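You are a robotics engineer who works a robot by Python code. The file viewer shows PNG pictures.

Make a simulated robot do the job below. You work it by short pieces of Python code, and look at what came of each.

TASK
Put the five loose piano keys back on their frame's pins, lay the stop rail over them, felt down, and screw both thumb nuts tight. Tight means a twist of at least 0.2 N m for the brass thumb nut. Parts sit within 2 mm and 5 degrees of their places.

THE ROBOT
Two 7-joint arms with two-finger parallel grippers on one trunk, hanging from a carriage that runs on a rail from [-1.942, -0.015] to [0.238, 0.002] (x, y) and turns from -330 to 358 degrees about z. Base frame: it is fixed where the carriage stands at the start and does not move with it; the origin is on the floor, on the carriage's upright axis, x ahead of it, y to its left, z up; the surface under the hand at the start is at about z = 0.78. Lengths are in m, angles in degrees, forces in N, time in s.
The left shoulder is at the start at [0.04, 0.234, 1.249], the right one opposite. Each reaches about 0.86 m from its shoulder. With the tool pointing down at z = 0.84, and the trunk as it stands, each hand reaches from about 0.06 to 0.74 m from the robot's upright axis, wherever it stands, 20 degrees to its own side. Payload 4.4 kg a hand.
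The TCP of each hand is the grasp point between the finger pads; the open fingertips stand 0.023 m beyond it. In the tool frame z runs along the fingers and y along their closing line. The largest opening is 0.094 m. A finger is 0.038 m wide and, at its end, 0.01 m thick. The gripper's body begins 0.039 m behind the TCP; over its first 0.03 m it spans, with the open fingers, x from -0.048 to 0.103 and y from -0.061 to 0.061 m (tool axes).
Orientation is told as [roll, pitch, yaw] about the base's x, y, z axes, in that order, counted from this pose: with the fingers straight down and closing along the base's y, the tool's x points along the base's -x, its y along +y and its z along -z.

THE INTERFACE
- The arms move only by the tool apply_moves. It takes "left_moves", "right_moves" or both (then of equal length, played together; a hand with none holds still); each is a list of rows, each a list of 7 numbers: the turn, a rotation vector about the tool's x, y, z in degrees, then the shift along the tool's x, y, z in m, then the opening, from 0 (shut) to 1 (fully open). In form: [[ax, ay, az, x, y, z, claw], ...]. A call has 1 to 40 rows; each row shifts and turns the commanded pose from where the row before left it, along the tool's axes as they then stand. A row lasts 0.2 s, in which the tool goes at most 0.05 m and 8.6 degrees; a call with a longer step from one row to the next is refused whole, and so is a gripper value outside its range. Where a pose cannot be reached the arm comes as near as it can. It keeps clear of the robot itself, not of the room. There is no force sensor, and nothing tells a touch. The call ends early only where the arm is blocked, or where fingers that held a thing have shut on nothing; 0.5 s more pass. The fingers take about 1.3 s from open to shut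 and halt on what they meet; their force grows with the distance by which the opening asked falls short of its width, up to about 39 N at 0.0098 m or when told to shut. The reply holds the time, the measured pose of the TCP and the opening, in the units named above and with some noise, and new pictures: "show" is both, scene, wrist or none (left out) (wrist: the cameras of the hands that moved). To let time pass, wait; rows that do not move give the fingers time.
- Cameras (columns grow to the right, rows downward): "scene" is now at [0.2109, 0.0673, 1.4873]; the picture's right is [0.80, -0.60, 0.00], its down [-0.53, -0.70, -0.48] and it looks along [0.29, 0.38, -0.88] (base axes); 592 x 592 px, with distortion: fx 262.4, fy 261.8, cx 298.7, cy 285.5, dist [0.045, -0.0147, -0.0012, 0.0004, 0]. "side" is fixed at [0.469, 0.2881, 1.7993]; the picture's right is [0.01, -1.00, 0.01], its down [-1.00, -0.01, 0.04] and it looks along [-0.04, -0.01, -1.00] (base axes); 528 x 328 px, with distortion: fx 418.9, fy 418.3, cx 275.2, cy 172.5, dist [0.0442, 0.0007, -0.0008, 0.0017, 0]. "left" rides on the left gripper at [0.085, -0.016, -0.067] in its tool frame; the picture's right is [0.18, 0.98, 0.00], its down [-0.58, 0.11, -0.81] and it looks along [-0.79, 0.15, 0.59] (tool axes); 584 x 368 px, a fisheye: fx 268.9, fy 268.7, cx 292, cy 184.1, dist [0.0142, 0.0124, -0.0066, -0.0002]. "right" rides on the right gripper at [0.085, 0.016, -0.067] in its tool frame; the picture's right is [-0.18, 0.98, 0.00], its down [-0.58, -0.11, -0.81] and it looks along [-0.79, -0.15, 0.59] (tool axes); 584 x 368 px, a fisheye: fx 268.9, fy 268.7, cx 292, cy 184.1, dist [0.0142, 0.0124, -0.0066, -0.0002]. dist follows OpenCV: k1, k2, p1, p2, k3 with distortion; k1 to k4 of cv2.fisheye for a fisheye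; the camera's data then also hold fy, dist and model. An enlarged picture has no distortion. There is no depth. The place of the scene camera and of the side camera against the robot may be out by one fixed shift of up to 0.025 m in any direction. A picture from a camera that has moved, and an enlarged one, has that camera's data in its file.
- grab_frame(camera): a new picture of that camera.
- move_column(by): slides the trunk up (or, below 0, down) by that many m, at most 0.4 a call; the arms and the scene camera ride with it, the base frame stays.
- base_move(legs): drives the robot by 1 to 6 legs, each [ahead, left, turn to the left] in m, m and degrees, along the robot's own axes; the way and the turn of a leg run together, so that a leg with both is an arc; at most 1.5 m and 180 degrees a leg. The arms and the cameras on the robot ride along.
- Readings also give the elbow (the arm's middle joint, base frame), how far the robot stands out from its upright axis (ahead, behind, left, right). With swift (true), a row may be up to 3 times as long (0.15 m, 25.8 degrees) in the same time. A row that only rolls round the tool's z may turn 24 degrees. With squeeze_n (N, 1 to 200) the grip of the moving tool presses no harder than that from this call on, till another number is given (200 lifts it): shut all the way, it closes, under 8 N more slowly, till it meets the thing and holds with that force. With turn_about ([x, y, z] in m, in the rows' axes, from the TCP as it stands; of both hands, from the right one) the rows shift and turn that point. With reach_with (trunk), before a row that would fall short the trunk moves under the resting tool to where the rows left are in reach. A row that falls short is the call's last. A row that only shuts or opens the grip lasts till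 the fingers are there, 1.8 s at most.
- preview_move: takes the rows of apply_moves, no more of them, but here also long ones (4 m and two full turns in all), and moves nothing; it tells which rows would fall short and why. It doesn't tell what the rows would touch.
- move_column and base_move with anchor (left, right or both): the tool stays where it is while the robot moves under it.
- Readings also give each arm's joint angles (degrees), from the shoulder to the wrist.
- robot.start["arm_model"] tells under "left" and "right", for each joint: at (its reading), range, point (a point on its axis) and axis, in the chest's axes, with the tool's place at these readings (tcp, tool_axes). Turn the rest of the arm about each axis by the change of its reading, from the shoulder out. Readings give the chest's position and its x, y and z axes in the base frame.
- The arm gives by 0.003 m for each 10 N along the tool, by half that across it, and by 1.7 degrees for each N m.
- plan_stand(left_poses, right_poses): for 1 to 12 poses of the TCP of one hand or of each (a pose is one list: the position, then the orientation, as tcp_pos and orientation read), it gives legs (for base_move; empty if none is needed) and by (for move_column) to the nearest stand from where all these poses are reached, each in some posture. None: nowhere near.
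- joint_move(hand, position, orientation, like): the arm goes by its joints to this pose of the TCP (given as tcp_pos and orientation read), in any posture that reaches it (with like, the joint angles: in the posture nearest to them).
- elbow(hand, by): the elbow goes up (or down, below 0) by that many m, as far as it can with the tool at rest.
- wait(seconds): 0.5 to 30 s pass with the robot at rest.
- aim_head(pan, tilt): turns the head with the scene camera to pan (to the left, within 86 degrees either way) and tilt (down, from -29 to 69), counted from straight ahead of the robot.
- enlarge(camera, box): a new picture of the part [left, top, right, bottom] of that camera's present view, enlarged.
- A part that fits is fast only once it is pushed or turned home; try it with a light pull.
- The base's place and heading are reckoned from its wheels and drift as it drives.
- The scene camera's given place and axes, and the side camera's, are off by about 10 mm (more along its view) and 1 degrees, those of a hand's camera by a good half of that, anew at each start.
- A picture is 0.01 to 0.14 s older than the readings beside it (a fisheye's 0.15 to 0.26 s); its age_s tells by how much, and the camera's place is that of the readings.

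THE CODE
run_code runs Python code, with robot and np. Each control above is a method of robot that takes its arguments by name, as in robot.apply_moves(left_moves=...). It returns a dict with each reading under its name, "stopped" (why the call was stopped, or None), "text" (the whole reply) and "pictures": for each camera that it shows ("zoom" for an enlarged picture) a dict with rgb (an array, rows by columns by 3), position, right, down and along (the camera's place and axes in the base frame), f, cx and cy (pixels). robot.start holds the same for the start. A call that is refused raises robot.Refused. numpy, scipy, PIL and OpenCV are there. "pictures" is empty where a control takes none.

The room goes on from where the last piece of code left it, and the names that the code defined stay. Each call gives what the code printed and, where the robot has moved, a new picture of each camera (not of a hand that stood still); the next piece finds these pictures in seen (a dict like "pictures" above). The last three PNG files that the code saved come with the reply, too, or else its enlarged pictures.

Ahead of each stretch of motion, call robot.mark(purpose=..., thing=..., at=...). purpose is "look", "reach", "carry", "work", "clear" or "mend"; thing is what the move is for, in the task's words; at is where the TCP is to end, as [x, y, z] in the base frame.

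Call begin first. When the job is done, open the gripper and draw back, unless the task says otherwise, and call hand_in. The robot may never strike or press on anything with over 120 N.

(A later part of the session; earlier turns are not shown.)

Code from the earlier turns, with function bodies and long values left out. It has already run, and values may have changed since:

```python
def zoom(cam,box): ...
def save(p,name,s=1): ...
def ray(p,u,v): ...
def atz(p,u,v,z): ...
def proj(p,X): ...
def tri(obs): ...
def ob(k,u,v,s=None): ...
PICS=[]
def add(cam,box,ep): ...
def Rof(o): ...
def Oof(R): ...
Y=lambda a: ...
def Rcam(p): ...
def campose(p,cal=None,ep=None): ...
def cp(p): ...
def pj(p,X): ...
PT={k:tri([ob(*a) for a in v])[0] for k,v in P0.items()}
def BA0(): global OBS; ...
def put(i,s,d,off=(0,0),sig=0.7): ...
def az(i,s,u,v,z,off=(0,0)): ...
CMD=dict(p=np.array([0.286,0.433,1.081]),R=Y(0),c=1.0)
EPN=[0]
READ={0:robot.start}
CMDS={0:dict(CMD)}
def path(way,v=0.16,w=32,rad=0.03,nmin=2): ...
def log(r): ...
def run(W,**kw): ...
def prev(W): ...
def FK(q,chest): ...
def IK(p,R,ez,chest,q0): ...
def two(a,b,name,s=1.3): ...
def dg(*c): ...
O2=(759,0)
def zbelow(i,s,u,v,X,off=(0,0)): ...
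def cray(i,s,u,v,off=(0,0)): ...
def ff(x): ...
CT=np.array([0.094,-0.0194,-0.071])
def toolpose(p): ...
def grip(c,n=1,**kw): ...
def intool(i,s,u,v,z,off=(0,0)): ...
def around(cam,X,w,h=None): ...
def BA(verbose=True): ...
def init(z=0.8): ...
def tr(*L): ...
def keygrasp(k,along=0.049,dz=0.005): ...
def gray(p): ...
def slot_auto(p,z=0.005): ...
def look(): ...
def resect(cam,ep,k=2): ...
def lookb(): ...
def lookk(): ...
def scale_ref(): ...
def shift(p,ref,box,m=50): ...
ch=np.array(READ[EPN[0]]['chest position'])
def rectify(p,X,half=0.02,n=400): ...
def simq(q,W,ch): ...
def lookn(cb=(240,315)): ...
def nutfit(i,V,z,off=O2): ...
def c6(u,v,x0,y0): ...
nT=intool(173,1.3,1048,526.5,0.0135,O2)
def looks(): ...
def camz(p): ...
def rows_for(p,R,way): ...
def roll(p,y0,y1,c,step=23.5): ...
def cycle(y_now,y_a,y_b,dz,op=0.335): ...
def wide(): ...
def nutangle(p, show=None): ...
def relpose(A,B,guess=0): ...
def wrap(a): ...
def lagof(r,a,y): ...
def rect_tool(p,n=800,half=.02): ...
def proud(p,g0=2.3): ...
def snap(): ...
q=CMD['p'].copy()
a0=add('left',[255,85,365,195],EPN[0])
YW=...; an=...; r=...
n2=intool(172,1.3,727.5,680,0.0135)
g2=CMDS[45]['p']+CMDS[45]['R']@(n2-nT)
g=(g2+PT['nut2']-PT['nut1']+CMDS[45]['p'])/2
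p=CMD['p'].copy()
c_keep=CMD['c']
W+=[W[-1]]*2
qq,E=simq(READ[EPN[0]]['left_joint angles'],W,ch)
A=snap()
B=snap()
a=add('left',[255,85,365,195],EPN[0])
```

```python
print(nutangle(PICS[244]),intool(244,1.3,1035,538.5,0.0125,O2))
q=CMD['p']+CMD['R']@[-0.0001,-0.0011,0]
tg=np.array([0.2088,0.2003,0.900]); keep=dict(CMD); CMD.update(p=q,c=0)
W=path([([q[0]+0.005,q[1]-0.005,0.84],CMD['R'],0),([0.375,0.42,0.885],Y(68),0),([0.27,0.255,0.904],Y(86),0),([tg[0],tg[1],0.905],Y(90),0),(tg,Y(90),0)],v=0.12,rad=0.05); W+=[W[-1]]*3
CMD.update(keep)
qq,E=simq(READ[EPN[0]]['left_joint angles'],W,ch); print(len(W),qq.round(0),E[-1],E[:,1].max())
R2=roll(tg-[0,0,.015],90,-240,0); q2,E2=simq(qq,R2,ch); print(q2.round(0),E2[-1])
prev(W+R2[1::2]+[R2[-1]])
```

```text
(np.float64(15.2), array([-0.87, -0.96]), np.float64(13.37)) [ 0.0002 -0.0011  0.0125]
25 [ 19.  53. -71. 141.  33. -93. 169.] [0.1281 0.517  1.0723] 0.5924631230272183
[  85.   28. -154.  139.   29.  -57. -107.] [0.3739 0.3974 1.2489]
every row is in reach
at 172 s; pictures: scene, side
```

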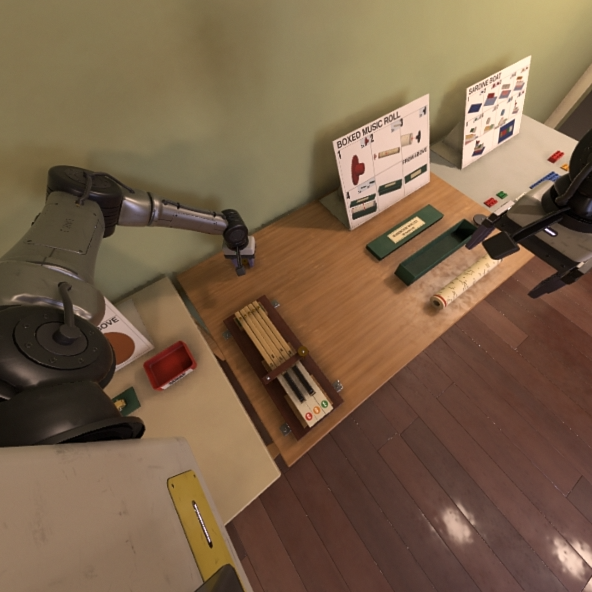

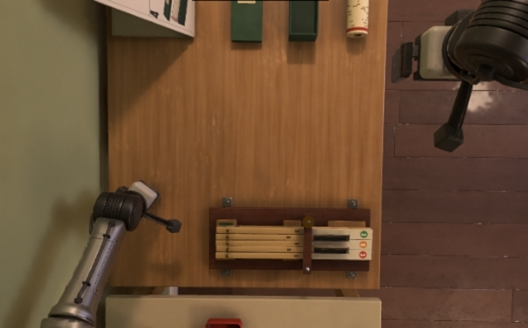

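```python
run([(q,CMD['R'],0.35),(q,CMD['R'],0),(q,CMD['R'],0)])
assert 0.023<READ[EPN[0]]['left_finger_gap']<0.026
W=path([([q[0]+0.005,q[1]-0.005,0.84],CMD['R'],0),([0.375,0.42,0.885],Y(64),0),([0.27,0.255,0.904],Y(77),0),([tg[0],tg[1],0.905],Y(80),0),(tg,Y(80),0)],v=0.12,rad=0.05); W+=[W[-1]]*3
robot.mark(purpose='carry',thing='second thumb nut',at=[float(tg[0]),float(tg[1]),0.885])
run(W); e=EPN[0]
two(add('left',[255,85,365,195],e),add('left',[110,70,260,190],e),'a.png')
two(add('left',[130,0,290,70],e),add('left',[190,20,420,240],e),'b.png')
```

```text
ep 68 t 173.0 stopped None tcp [0.3485, 0.583, 0.804] [-0.2, 0.1, 54.1] gap 0.0236 cmd [0.3507 0.5824 0.806 ] [ 0.  0. 54.] 
  q [24.5, 73.4, -66.2, 80.7, 78.3, -48.2, 61.7] elbow [0.1065, 0.5845, 1.1886] chest [-0.0004, 0.0005, 1.3041]
{"left joints allow a turn about the tool's z of": [230.0, -110.0]}
ep 69 t 178.1 stopped None tcp [0.2079, 0.2018, 0.8988] [-0.1, 0.0, 80.2] gap 0.0236 cmd [0.2088 0.2003 0.9   ] [ 0.  0. 80.] 
  q [19.1, 53.7, -72.2, 140.8, 32.9, -92.2, 159.2] elbow [0.1292, 0.5189, 1.0736] chest [0.0004, -0.0009, 1.3044]
{"left joints allow a turn about the tool's z of": [360.0, -90.0]}
a.png 247 248 off 759 f 1336.5 795.2
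b.png 249 250 off 759 f 711.5 558.0
at 178 s; pictures: scene, left, side, a.png, b.png
```

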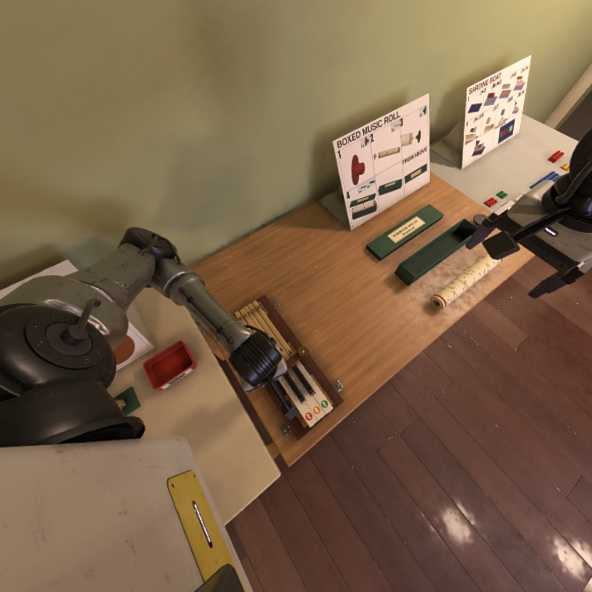

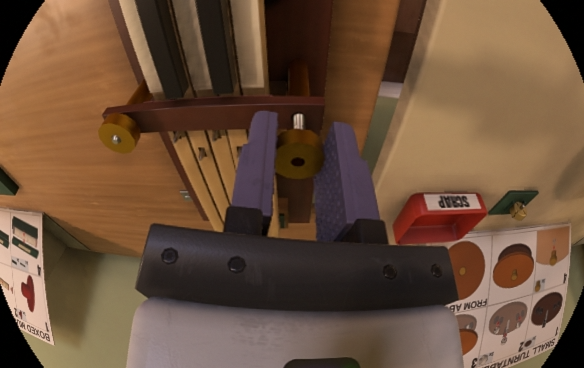

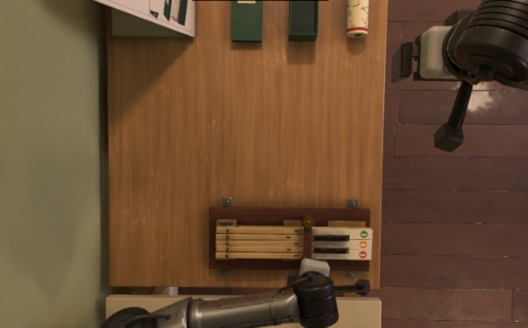

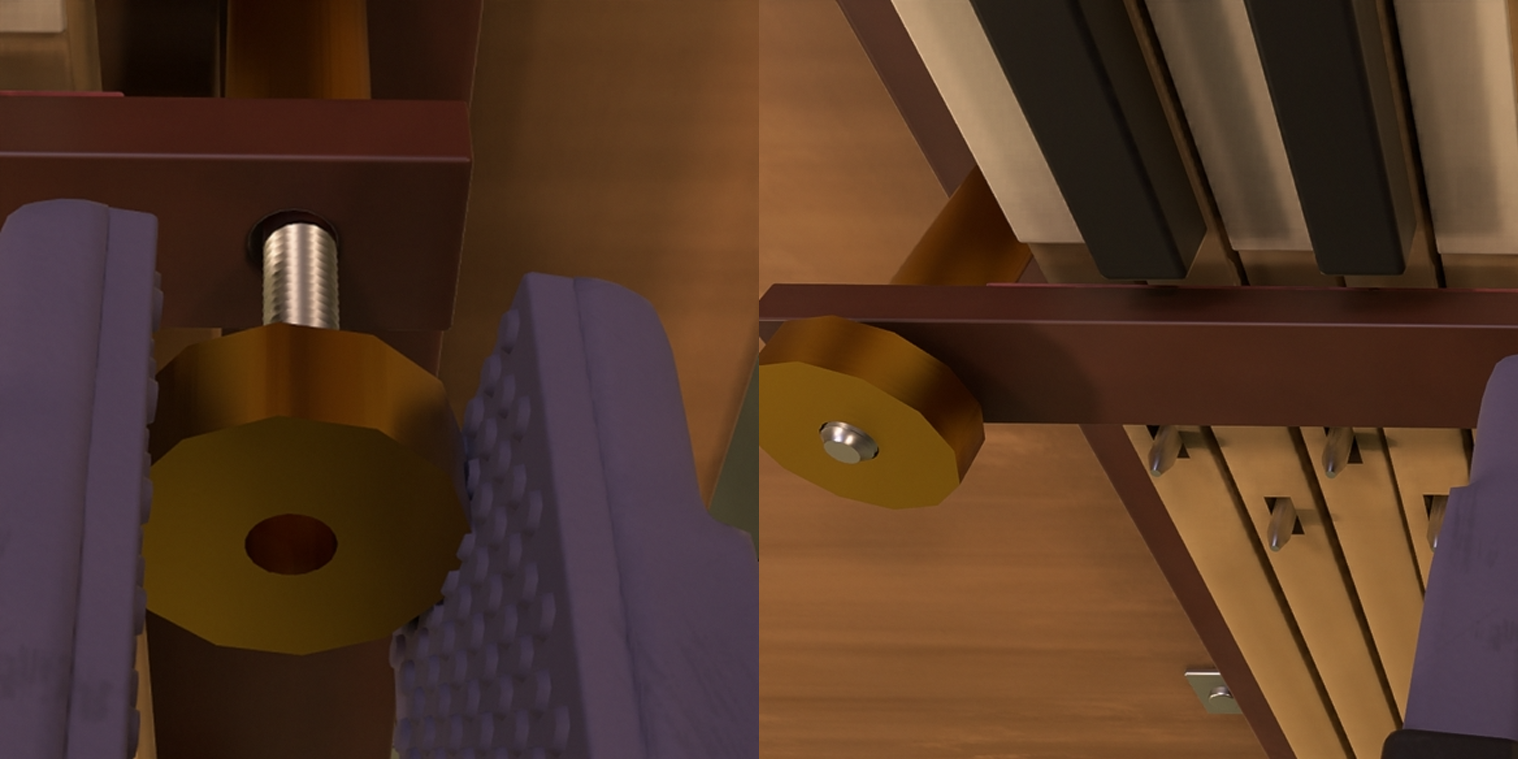

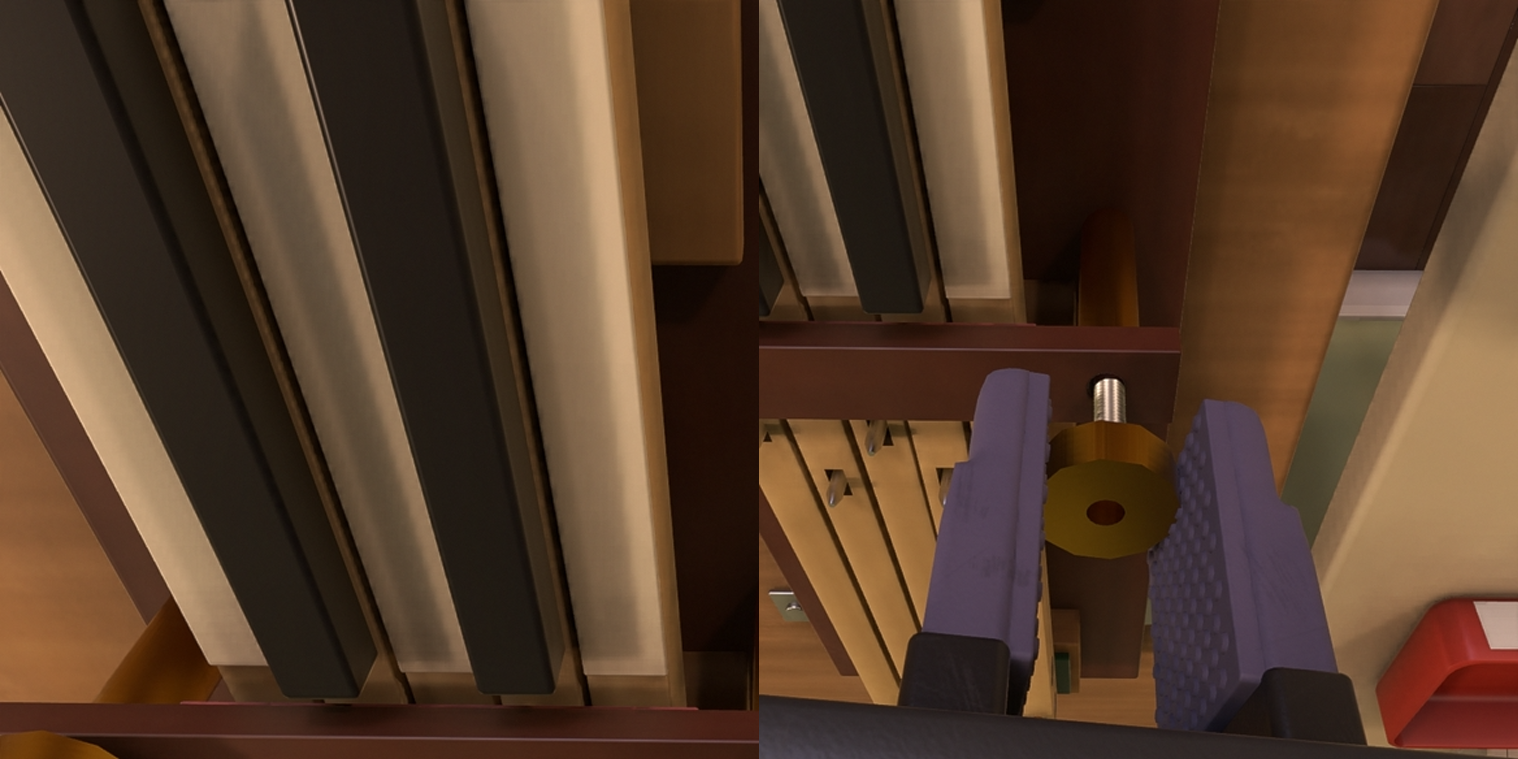

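```python
put(247,1.3,dict(thM=(300,251)),sig=2)
put(248,1.3,dict(studP=(842,452),tE=(1157,474),tD=(1331,476),tDs=(1275,549)),off=O2,sig=1)
put(249,1.3,dict(f4=(741,264)),sig=3)
resect('left',69)
na=nutangle(PICS[247]); zn=CT[2]+(0.0135-CT[2])*13.02/na[2]; print(na,zn)
t,R=toolpose(PICS[247]); print(t,Oof(R),'stud in tool',R.T@(PT['studM']-t))
for z in(zn,0.012):
    nT=intool(247,1.3,291,545.5,z); print(nT,'nut bottom',t+R@[nT[0],nT[1],z+.013],PT['studM'])
```

```text
resect left 69 [-0.09  0.04  0.22] [-0.66 -0.06 -1.47] max 1.1
(np.float64(15.1), array([-1.47,  0.25]), np.float64(13.45)) 0.010798513011152408
[0.2069 0.2023 0.8974] [ 0.0152  0.026  80.2247] stud in tool [0.0016 0.0006 0.0279]
[ 0.0016 -0.0003  0.0108] nut bottom [0.207  0.2007 0.8736] [0.2061 0.2008 0.8695]
[ 0.0002 -0.      0.012 ] nut bottom [0.2069 0.2021 0.8724] [0.2061 0.2008 0.8695]
at 178 s; pictures: none, as the robot has not moved
```

```python
p=CMD['p']+[-0.0008,-0.0002,0]
W=path([(p+[0,0,-0.001],CMD['R'],0),(p+[0,0,-0.0162],CMD['R'],0)],v=0.012,rad=0.001); W+=[W[-1]]*2; print(len(W))
run(W,squeeze_n=20); a0=add('left',[255,85,365,195],EPN[0]); pr=proud(a0,-1.9); print(pr,nutangle(a0))
two(PICS[188],a0,'a.png')
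```

```text
11
ep 70 t 180.4 stopped None tcp [0.207, 0.201, 0.8846] [0.0, -0.1, 80.0] gap 0.0234 cmd [0.208  0.2001 0.8838] [ 0.  0. 80.] 
  q [18.0, 53.2, -72.9, 138.7, 31.2, -90.5, 158.4] elbow [0.1261, 0.5164, 1.0703] chest [0.0006, -0.0006, 1.3044]
{"left joints allow a turn about the tool's z of": [360.0, -90.0]}
{'ang': np.float64(10.1), 'proud': -1.96, 'r': np.float64(2.02), 'R': np.float64(13.36)} (np.float64(10.4), array([-1.01,  0.21]), np.float64(13.4))
a.png 188 251 off 759 f 1336.5 1336.5
at 180 s; pictures: scene, left, side, a.png
```

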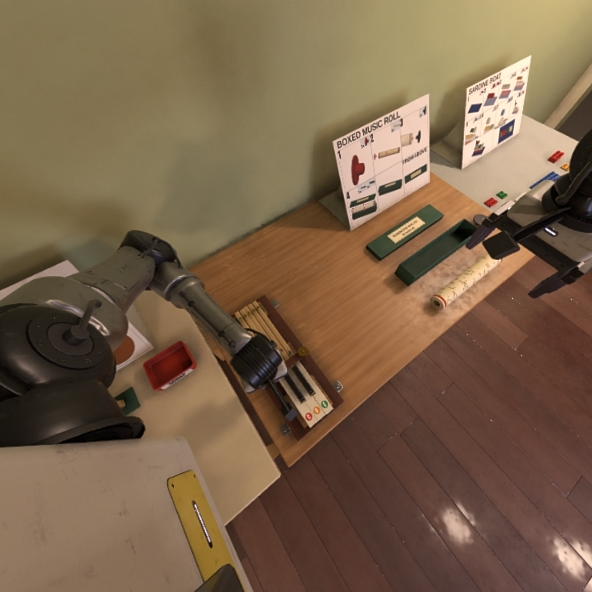

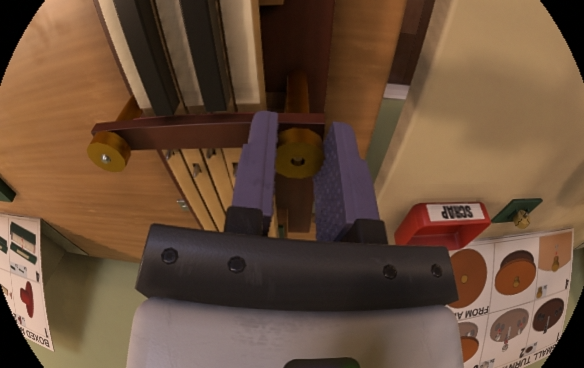

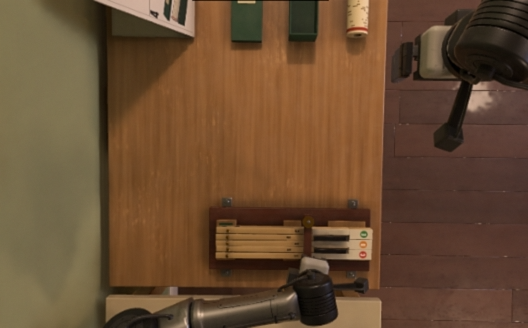

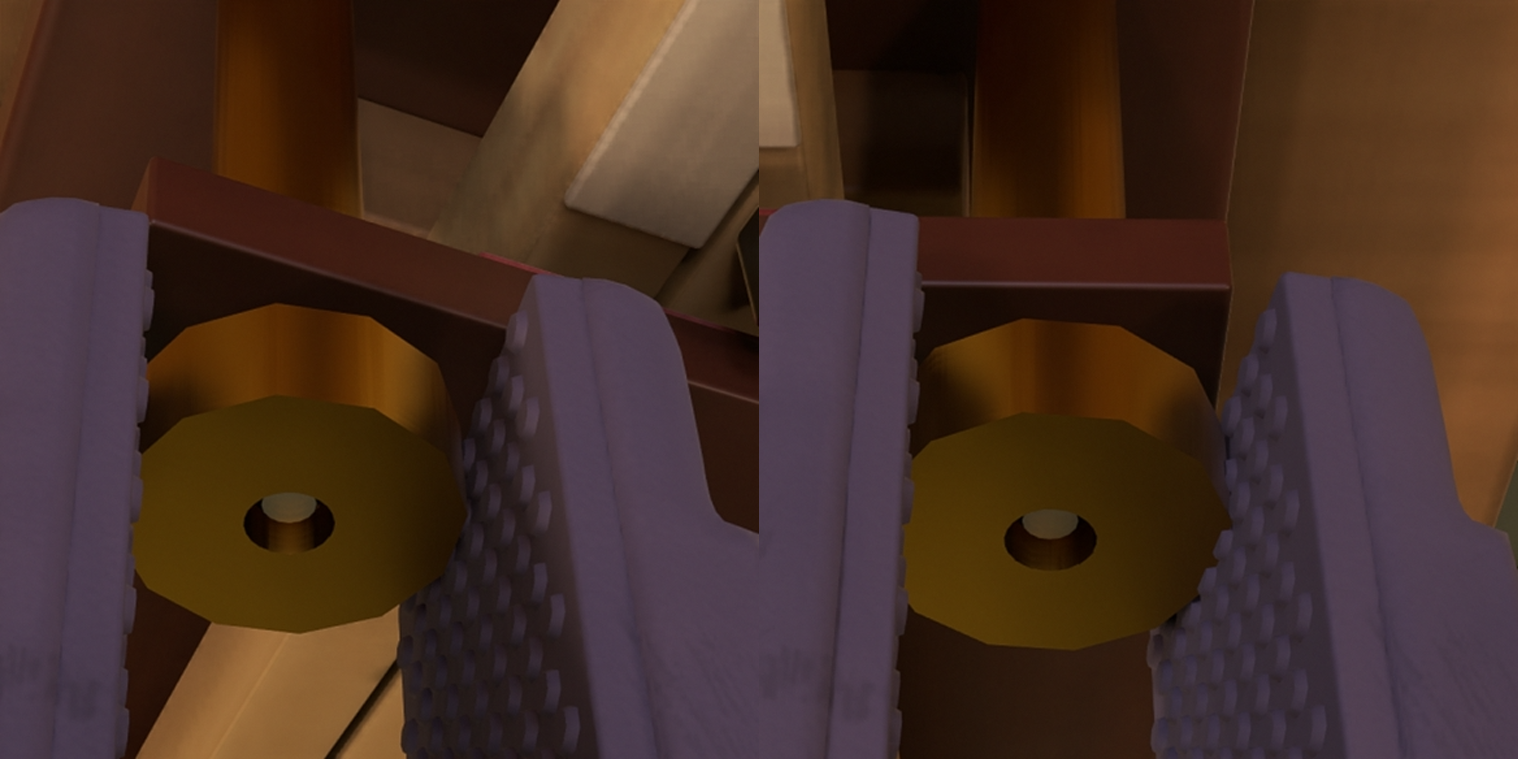

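```python
robot.mark(purpose='work',thing='second thumb nut',at=CMD['p'].tolist())
W=roll(CMD['p'],80,-220,0,20); W+=[W[-1]]; prev(W)
r=run(W); a=add('left',[255,85,365,195],EPN[0]); print(proud(a,-1.3),nutangle(a)); two(a0,a,'a.png')
prev(cycle(-220,80,-220,0))
```

```text
every row is in reach
ep 71 t 184.0 stopped None tcp [0.2071, 0.2019, 0.8835] [0.0, 0.1, 139.9] gap 0.0234 cmd [0.208  0.2001 0.8838] [  0.   0. 140.] 
  q [63.7, 48.1, -125.8, 138.5, 34.1, -72.3, -114.1] elbow [0.2747, 0.4969, 1.1692] chest [-0.0004, -0.0008, 1.3057]
{"left joints allow a turn about the tool's z of": [70.0, -360.0]}
{'ang': np.float64(8.7), 'proud': -1.12, 'r': np.float64(2.06), 'R': np.float64(13.34)} (np.float64(8.9), array([-1.01,  0.24]), np.float64(13.32))
a.png 251 252 off 759 f 1336.5 1336.5
every row is in reach
at 184 s; pictures: scene, left, side, a.png
```

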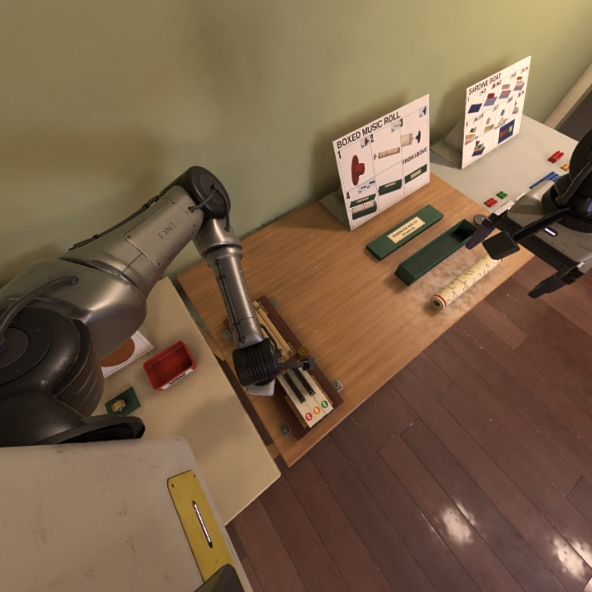

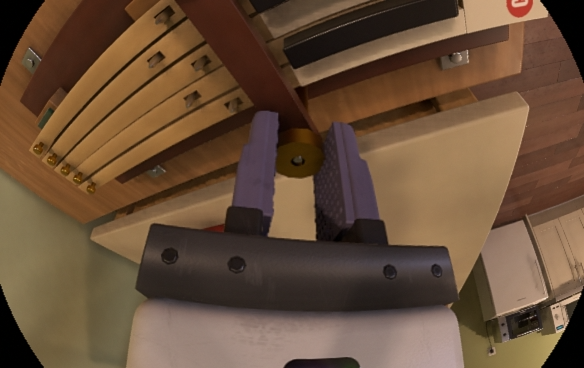

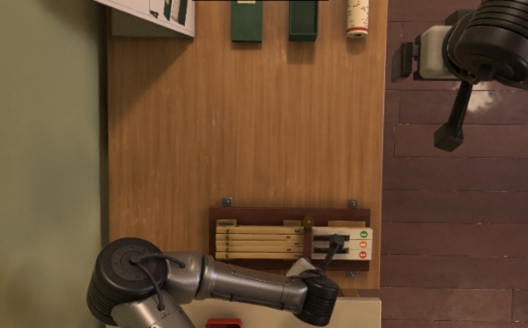

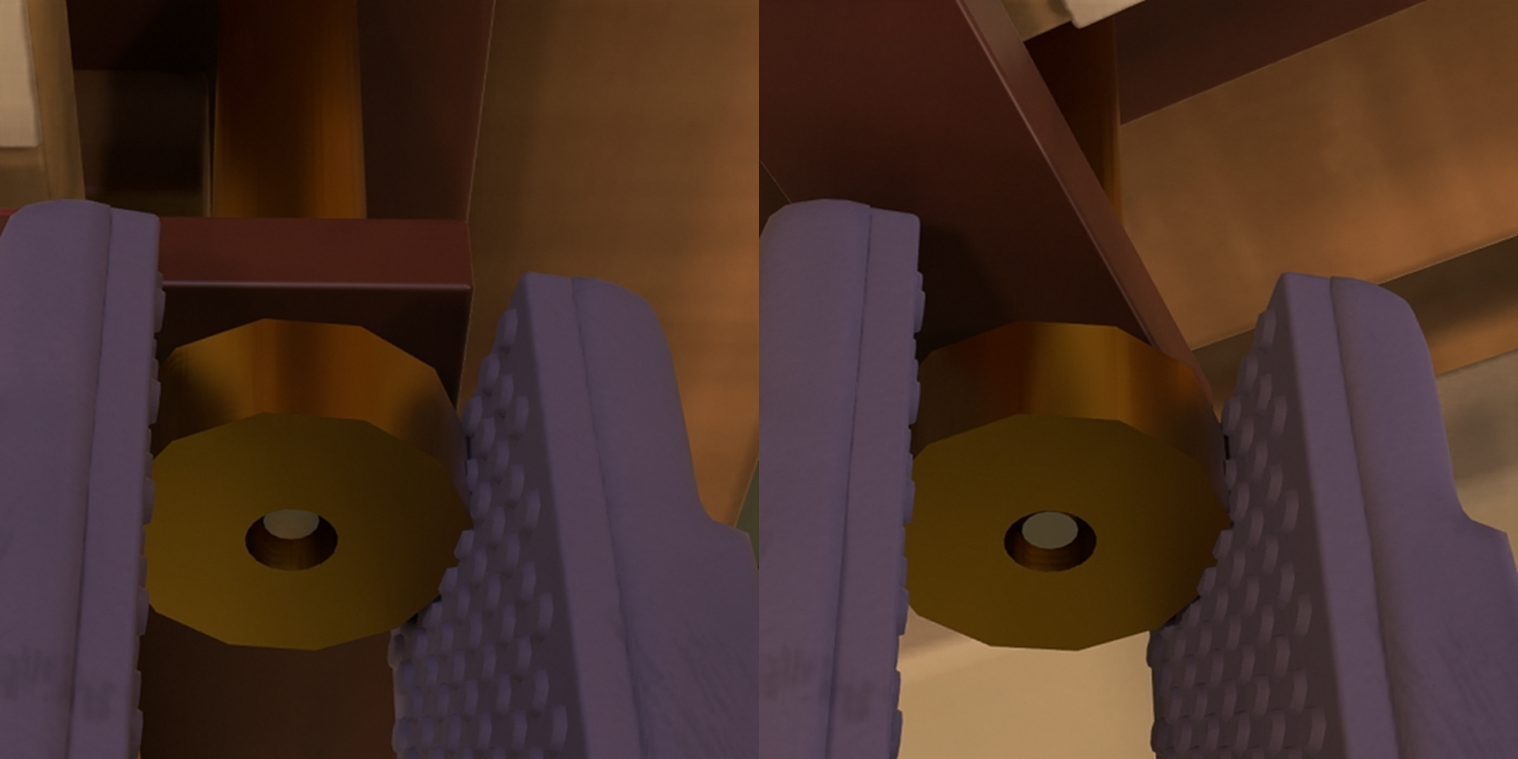

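```python
g0=-1.12; yn=-220
for ya,yb,dz in((86,-214,0),(86,-214,-0.0003),(86,-214,-0.0005)):
    r=run(cycle(yn,ya,yb,dz)); yn=yb; g0+=0.83
    a=add('left',[255,85,365,195],EPN[0]); pr=proud(a,g0); print(pr,nutangle(a))
    if r['stopped'] or abs(pr['proud']-g0)>0.3: break
two(PICS[252],a,'a.png')
```

```text
ep 72 t 192.5 stopped None tcp [0.2083, 0.1993, 0.8826] [0.0, 0.1, 145.9] gap 0.0234 cmd [0.208  0.2001 0.8838] [  0.   0. 146.] 
  q [62.2, 48.8, -123.8, 138.4, 34.2, -73.1, -109.5] elbow [0.2696, 0.4986, 1.1646] chest [-0.0002, -0.0011, 1.3055]
{"left joints allow a turn about the tool's z of": [80.0, -360.0]}
{'ang': np.float64(21.2), 'proud': -0.25, 'r': np.float64(2.07), 'R': np.float64(13.28)} (np.float64(20.7), array([-2.01,  0.12]), np.float64(13.26))
ep 73 t 200.9 stopped None tcp [0.208, 0.2001, 0.8815] [0.0, 0.0, 145.9] gap 0.0249 cmd [0.208  0.2001 0.8835] [  0.   0. 146.] 
  q [61.6, 49.0, -123.4, 138.2, 34.2, -73.2, -109.9] elbow [0.261, 0.4989, 1.1637] chest [0.0007, -0.001, 1.3055]
{"left joints allow a turn about the tool's z of": [80.0, -360.0]}
{'ang': np.float64(21.4), 'proud': 0.64, 'r': np.float64(2.08), 'R': np.float64(13.18)} (np.float64(21.3), array([-0.42,  0.05]), np.float64(13.17))
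ep 74 t 209.2 stopped None tcp [0.2092, 0.1992, 0.8812] [0.0, 0.3, 146.1] gap 0.0236 cmd [0.208  0.2001 0.883 ] [  0.   0. 146.] 
  q [61.6, 48.9, -123.4, 138.0, 34.0, -72.9, -109.7] elbow [0.2649, 0.4968, 1.1621] chest [0.0004, -0.0015, 1.3053]
{"left joints allow a turn about the tool's z of": [80.0, -360.0]}
{'ang': np.float64(8.1), 'proud': 1.51, 'r': np.float64(2.11), 'R': np.float64(13.37)} (np.float64(8.7), array([-3.38,  0.18]), np.float64(13.36))
a.png 252 255 off 759 f 1336.5 1336.5
at 209 s; pictures: scene, left, side, a.png
```

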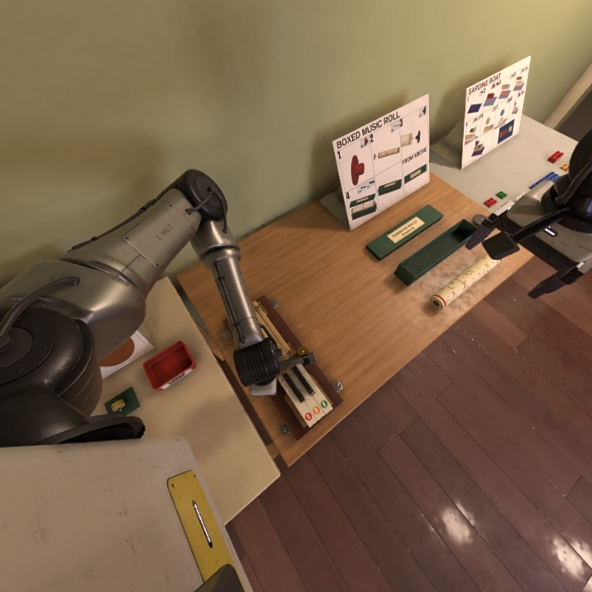

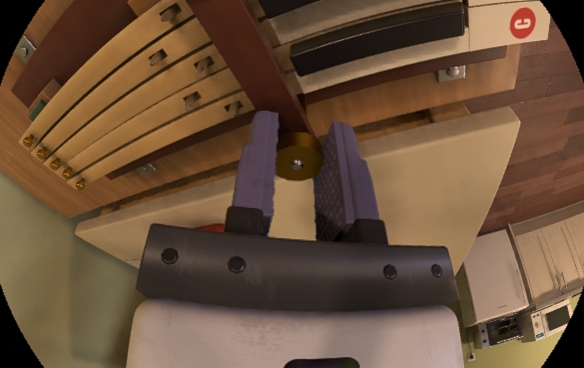

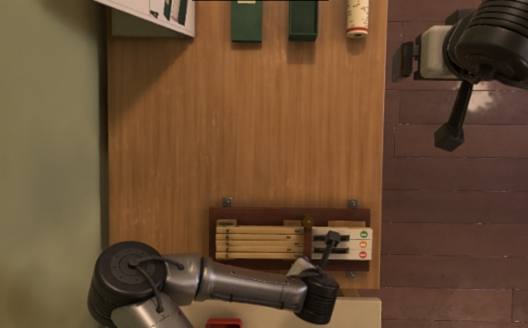

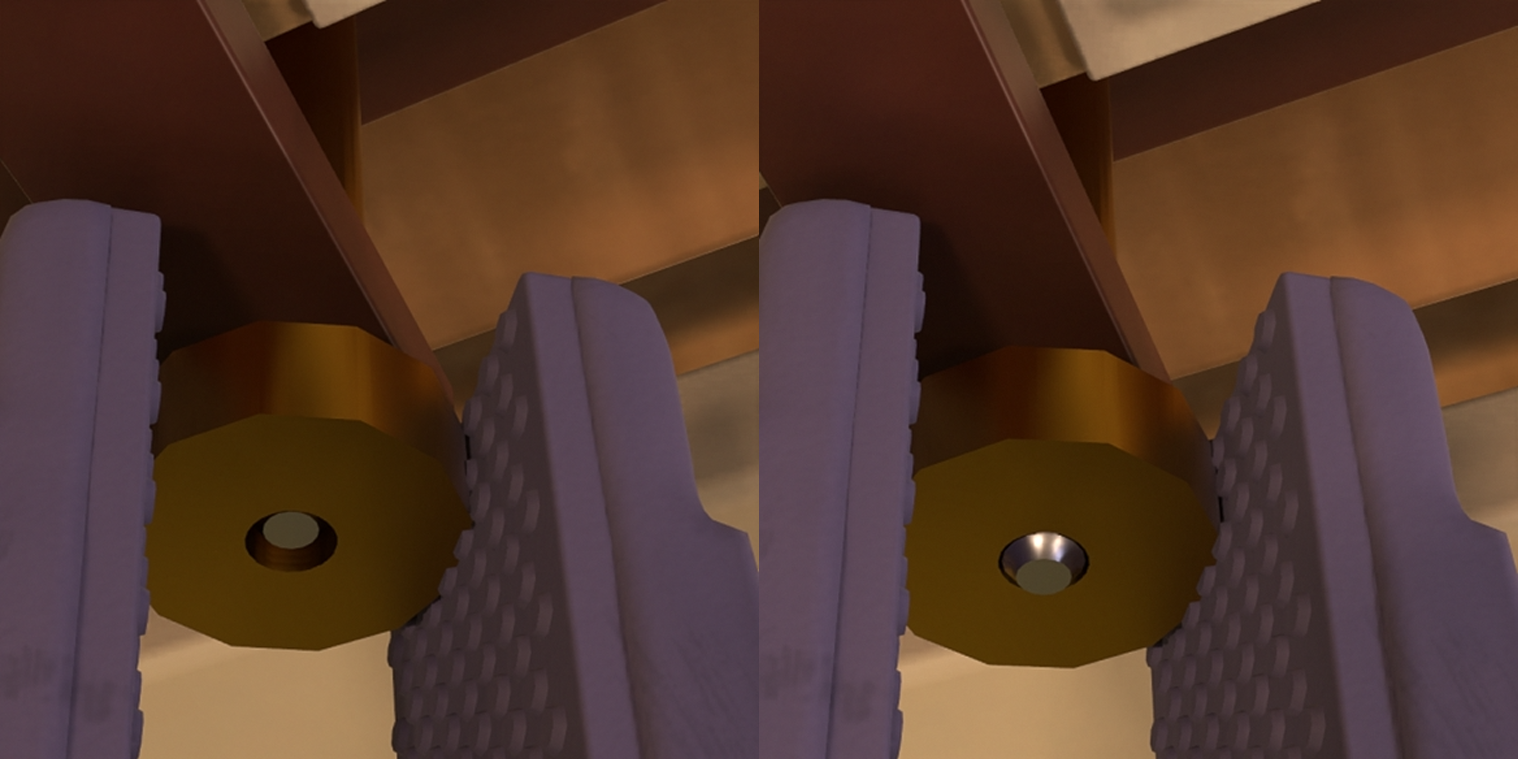

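```python
YW=-216
W=cycle(-214,62,YW,0.0007); W+=[W[-1]]*1; prev(W+roll(W[-1][0],YW,YW-50,0))
r=run(W,squeeze_n=200); a0=add('left',[255,85,365,195],EPN[0]); pr=proud(a0,2.1); print(pr,nutangle(a0),lagof(r,a0,YW)); an=pr['ang']; q=CMD['p'].copy()
for k in range(2):
    r=run([(q,Y(YW-d),0) for d in(8,18,25,25,25)]); YW-=25
    a=add('left',[255,85,365,195],EPN[0]); pr=proud(a,2.1); adv=(pr['ang']-an+25+2.5)%30-2.5; an=pr['ang']; print(pr,'nut advanced',round(adv,1),lagof(r,a,YW))
    if r['stopped'] or adv<1.5: break
two(a0,a,'a.png')
```

```text
every row is in reach
ep 75 t 217.0 stopped None tcp [0.2066, 0.1999, 0.8829] [-0.2, 0.0, 144.4] gap 0.0232 cmd [0.208  0.2001 0.8837] [  0.   0. 144.] 
  q [61.6, 48.9, -123.5, 138.3, 34.0, -73.4, -111.0] elbow [0.2649, 0.4968, 1.1621] chest [0.0004, -0.0011, 1.3058]
{"left joints allow a turn about the tool's z of": [80.0, -360.0]}
{'ang': np.float64(6.7), 'proud': 2.15, 'r': np.float64(2.06), 'R': np.float64(12.91)} (np.float64(7.0), array([ 1.65, -0.41]), np.float64(12.9)) [0.4619 0.4    0.5604]
ep 76 t 218.1 stopped None tcp [0.2063, 0.2004, 0.883] [-0.3, -0.1, 119.9] gap 0.0239 cmd [0.208  0.2001 0.8837] [  0.   0. 119.] 
  q [64.9, 47.3, -127.5, 138.3, 33.8, -71.8, -132.9] elbow [0.2787, 0.4925, 1.1714] chest [0.0014, 0.0006, 1.3058]
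{"left joints allow a turn about the tool's z of": [50.0, -360.0]}
{'ang': np.float64(29.3), 'proud': 2.13, 'r': np.float64(2.05), 'R': np.float64(12.91)} nut advanced 17.6 [0.8867 0.9    0.9686]
ep 77 t 219.2 stopped None tcp [0.2078, 0.1989, 0.8833] [-0.2, 0.2, 94.2] gap 0.0243 cmd [0.208  0.2001 0.8837] [ 0.  0. 94.] 
  q [70.7, 43.8, -134.6, 138.3, 33.2, -68.1, -153.3] elbow [0.3054, 0.4759, 1.1899] chest [0.0014, 0.0002, 1.3058]
{"left joints allow a turn about the tool's z of": [30.0, -360.0]}
{'ang': np.float64(3.8), 'proud': 2.15, 'r': np.float64(2.05), 'R': np.float64(12.96)} nut advanced -0.5 [0.305  0.2    0.2389]
a.png 256 258 off 759 f 1336.5 1336.5
at 219 s; pictures: scene, left, side, a.png
```

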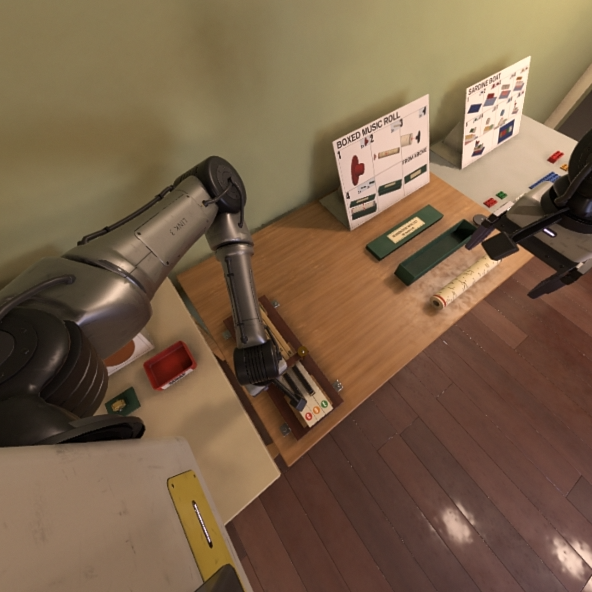

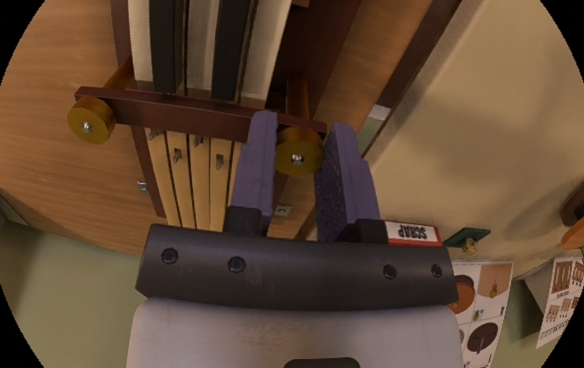

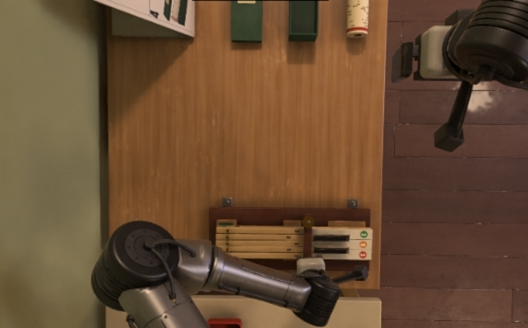

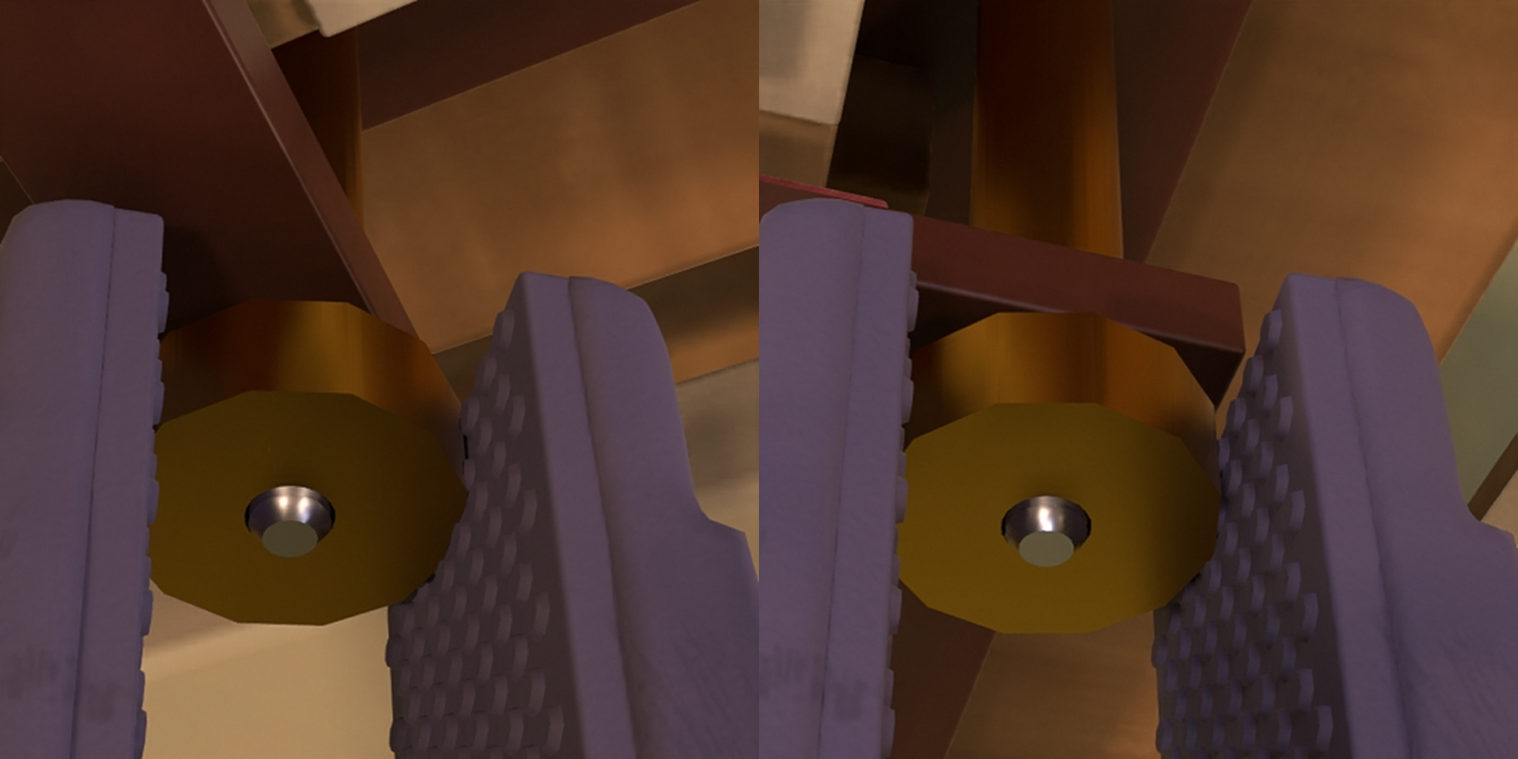

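```python
save=dict(CMD); CMD['c']=0.335
way=[([0.208,0.2001,0.912],Y(-266),0.335),([0.25,0.225,0.945],Y(-258),0.6),([0.40,0.33,1.0],Y(-235),1.0)]
W=path(way,v=0.14,w=32,rad=0.015); print(len(W)); 
for w in W: print(np.round(w[0],4),round(w[2],2))
prev(W); CMD.update(save)
```

```text
12
[0.208  0.2001 0.8941] 0.34
[0.2139 0.2036 0.9158] 0.37
[0.2321 0.2144 0.9309] 0.49
[0.2511 0.226  0.9444] 0.6
[0.2713 0.2399 0.9528] 0.66
[0.2918 0.2542 0.9603] 0.71
[0.3122 0.2685 0.9678] 0.77
[0.3326 0.2828 0.9753] 0.82
[0.353  0.2971 0.9828] 0.87
[0.3734 0.3114 0.9903] 0.93
[0.3918 0.3243 0.997 ] 0.98
[0.4  0.33 1.  ] 1.0
every row is in reach
at 219 s; pictures: scene, side
```

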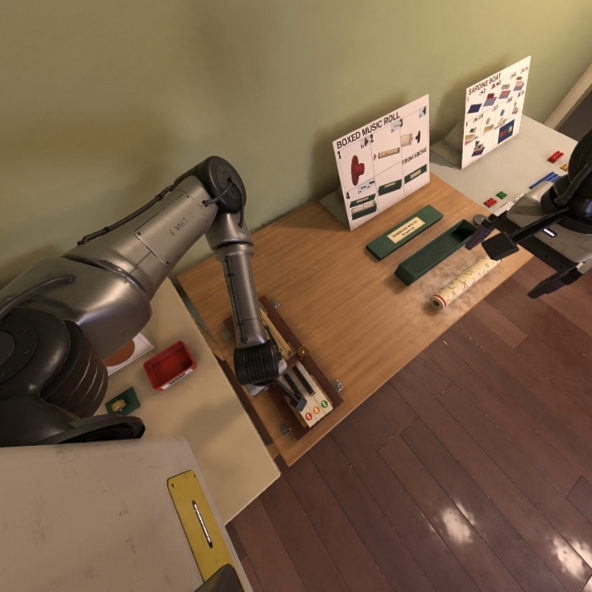

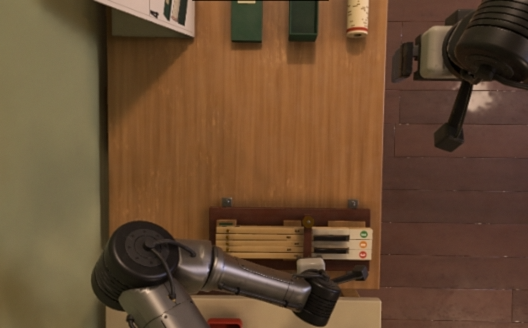

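```python
robot.mark(purpose='clear',thing='second thumb nut',at=[0.43,0.28,1.0])
grip(0.335)
way=[([0.208,0.2001,0.916],Y(-266),0.335),([0.25,0.215,0.948],Y(-258),0.6),([0.43,0.28,1.0],Y(-235),1.0)]
W=path(way,v=0.14,w=32,rad=0.012)
t=robot.preview_move(left_moves=rows_for(CMD['p'],CMD['R'],W))['text']; print(t)
if 'every row is in reach' in t: r=run(W)
```

```text
ep 78 t 220.0 stopped None tcp [0.2059, 0.2008, 0.8831] [-0.2, 0.2, 94.1] gap 0.0314 cmd [0.208  0.2001 0.8837] [ 0.  0. 94.] 
  q [70.7, 43.9, -134.7, 138.4, 33.1, -68.1, -153.3] elbow [0.3022, 0.4777, 1.1897] chest [0.0012, 0.0004, 1.3058]
{"left joints allow a turn about the tool's z of": [30.0, -360.0]}
every row is in reach
ep 79 t 223.0 stopped None tcp [0.4288, 0.2802, 0.9989] [0.3, 0.2, 125.1] gap 0.092 cmd [0.43 0.28 1.  ] [  0.   0. 125.] 
  q [95.5, 55.5, -122.5, 117.7, 79.4, -63.7, -171.2] elbow [0.2724, 0.5285, 1.3092] chest [0.0011, 0.0004, 1.3058]
{"left joints allow a turn about the tool's z of": [0.0, -340.0]}
at 223 s; pictures: scene, left, side
```

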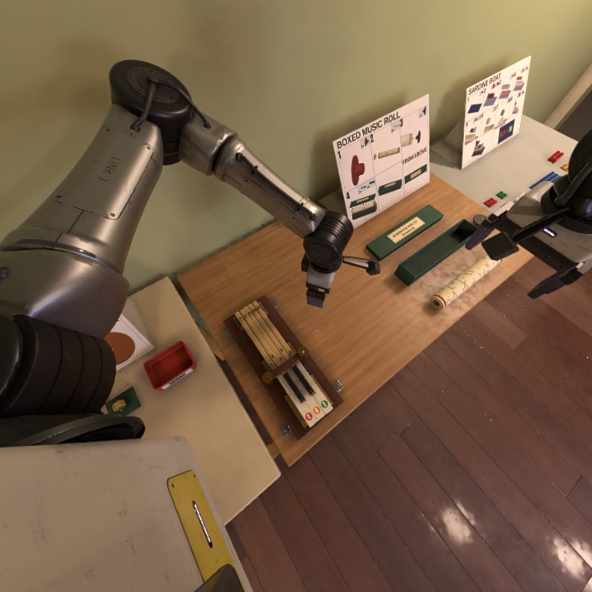

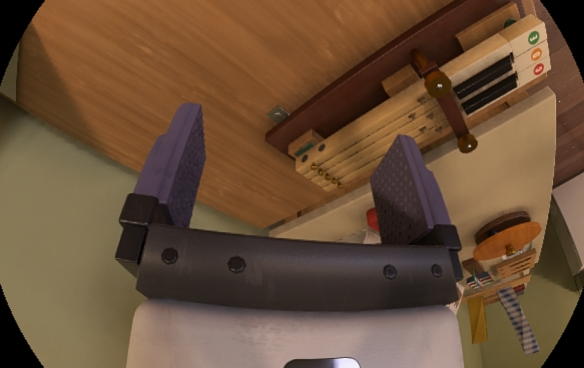

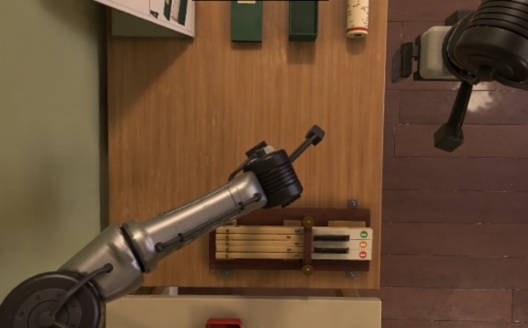

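```python
e=EPN[0]
two(add('left',[380,10,560,170],e),add('left',[395,40,495,160],e),'a.png')
two(add('scene',[215,290,355,445],e),add('side',[205,195,385,290],e),'b.png')
```

```text
Traceback (most recent call last):
  File "code93", line 2, in <module>
    two(add('left',[380,10,560,170],e),add('left',[395,40,495,160],e),'a.png')
    ~~~^^^^^^^^^^^^^^^^^^^^^^^^^^^^^^^^^^^^^^^^^^^^^^^^^^^^^^^^^^^^^^^^^^^^^^^
  File "code13", line 4, in two
    save(np.hstack([A,B]),name); print(name,a.get('id'),b.get('id'),'off',A.shape[1],'f',a.get('f'),b.get('f'))
    ~~~~^^^^^^^^^^^^^^^^^^^^^^^
TypeError: 'dict' object is not callable
at 223 s; pictures: 458_zoom.png, 459_zoom.png
```

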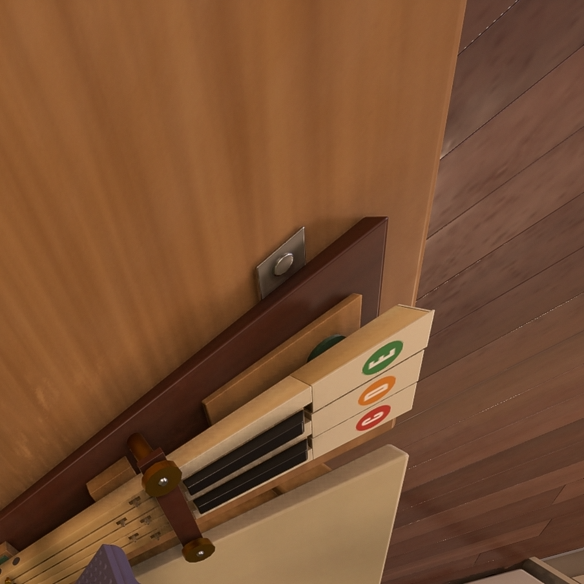

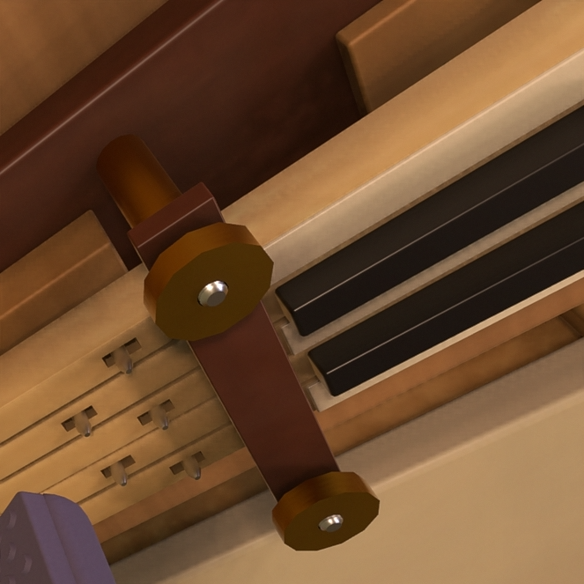

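```python
a=robot.enlarge(camera='scene',box=[215,290,365,445]); b=robot.enlarge(camera='side',box=[205,190,385,295])
```

```text
at 223 s; pictures: 460_zoom.png, 461_zoom.png
```

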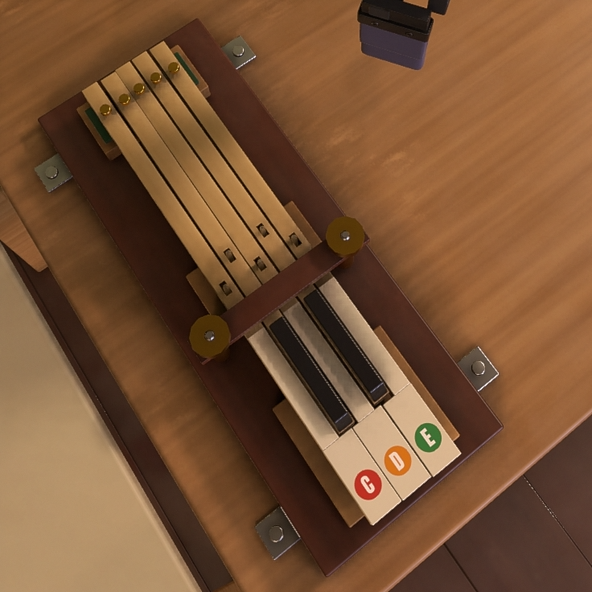

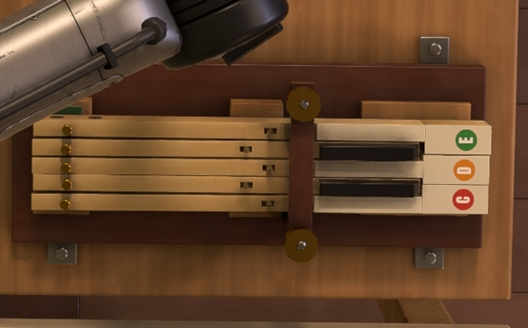

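Request:
hand_in()

```text
Handed in.
```

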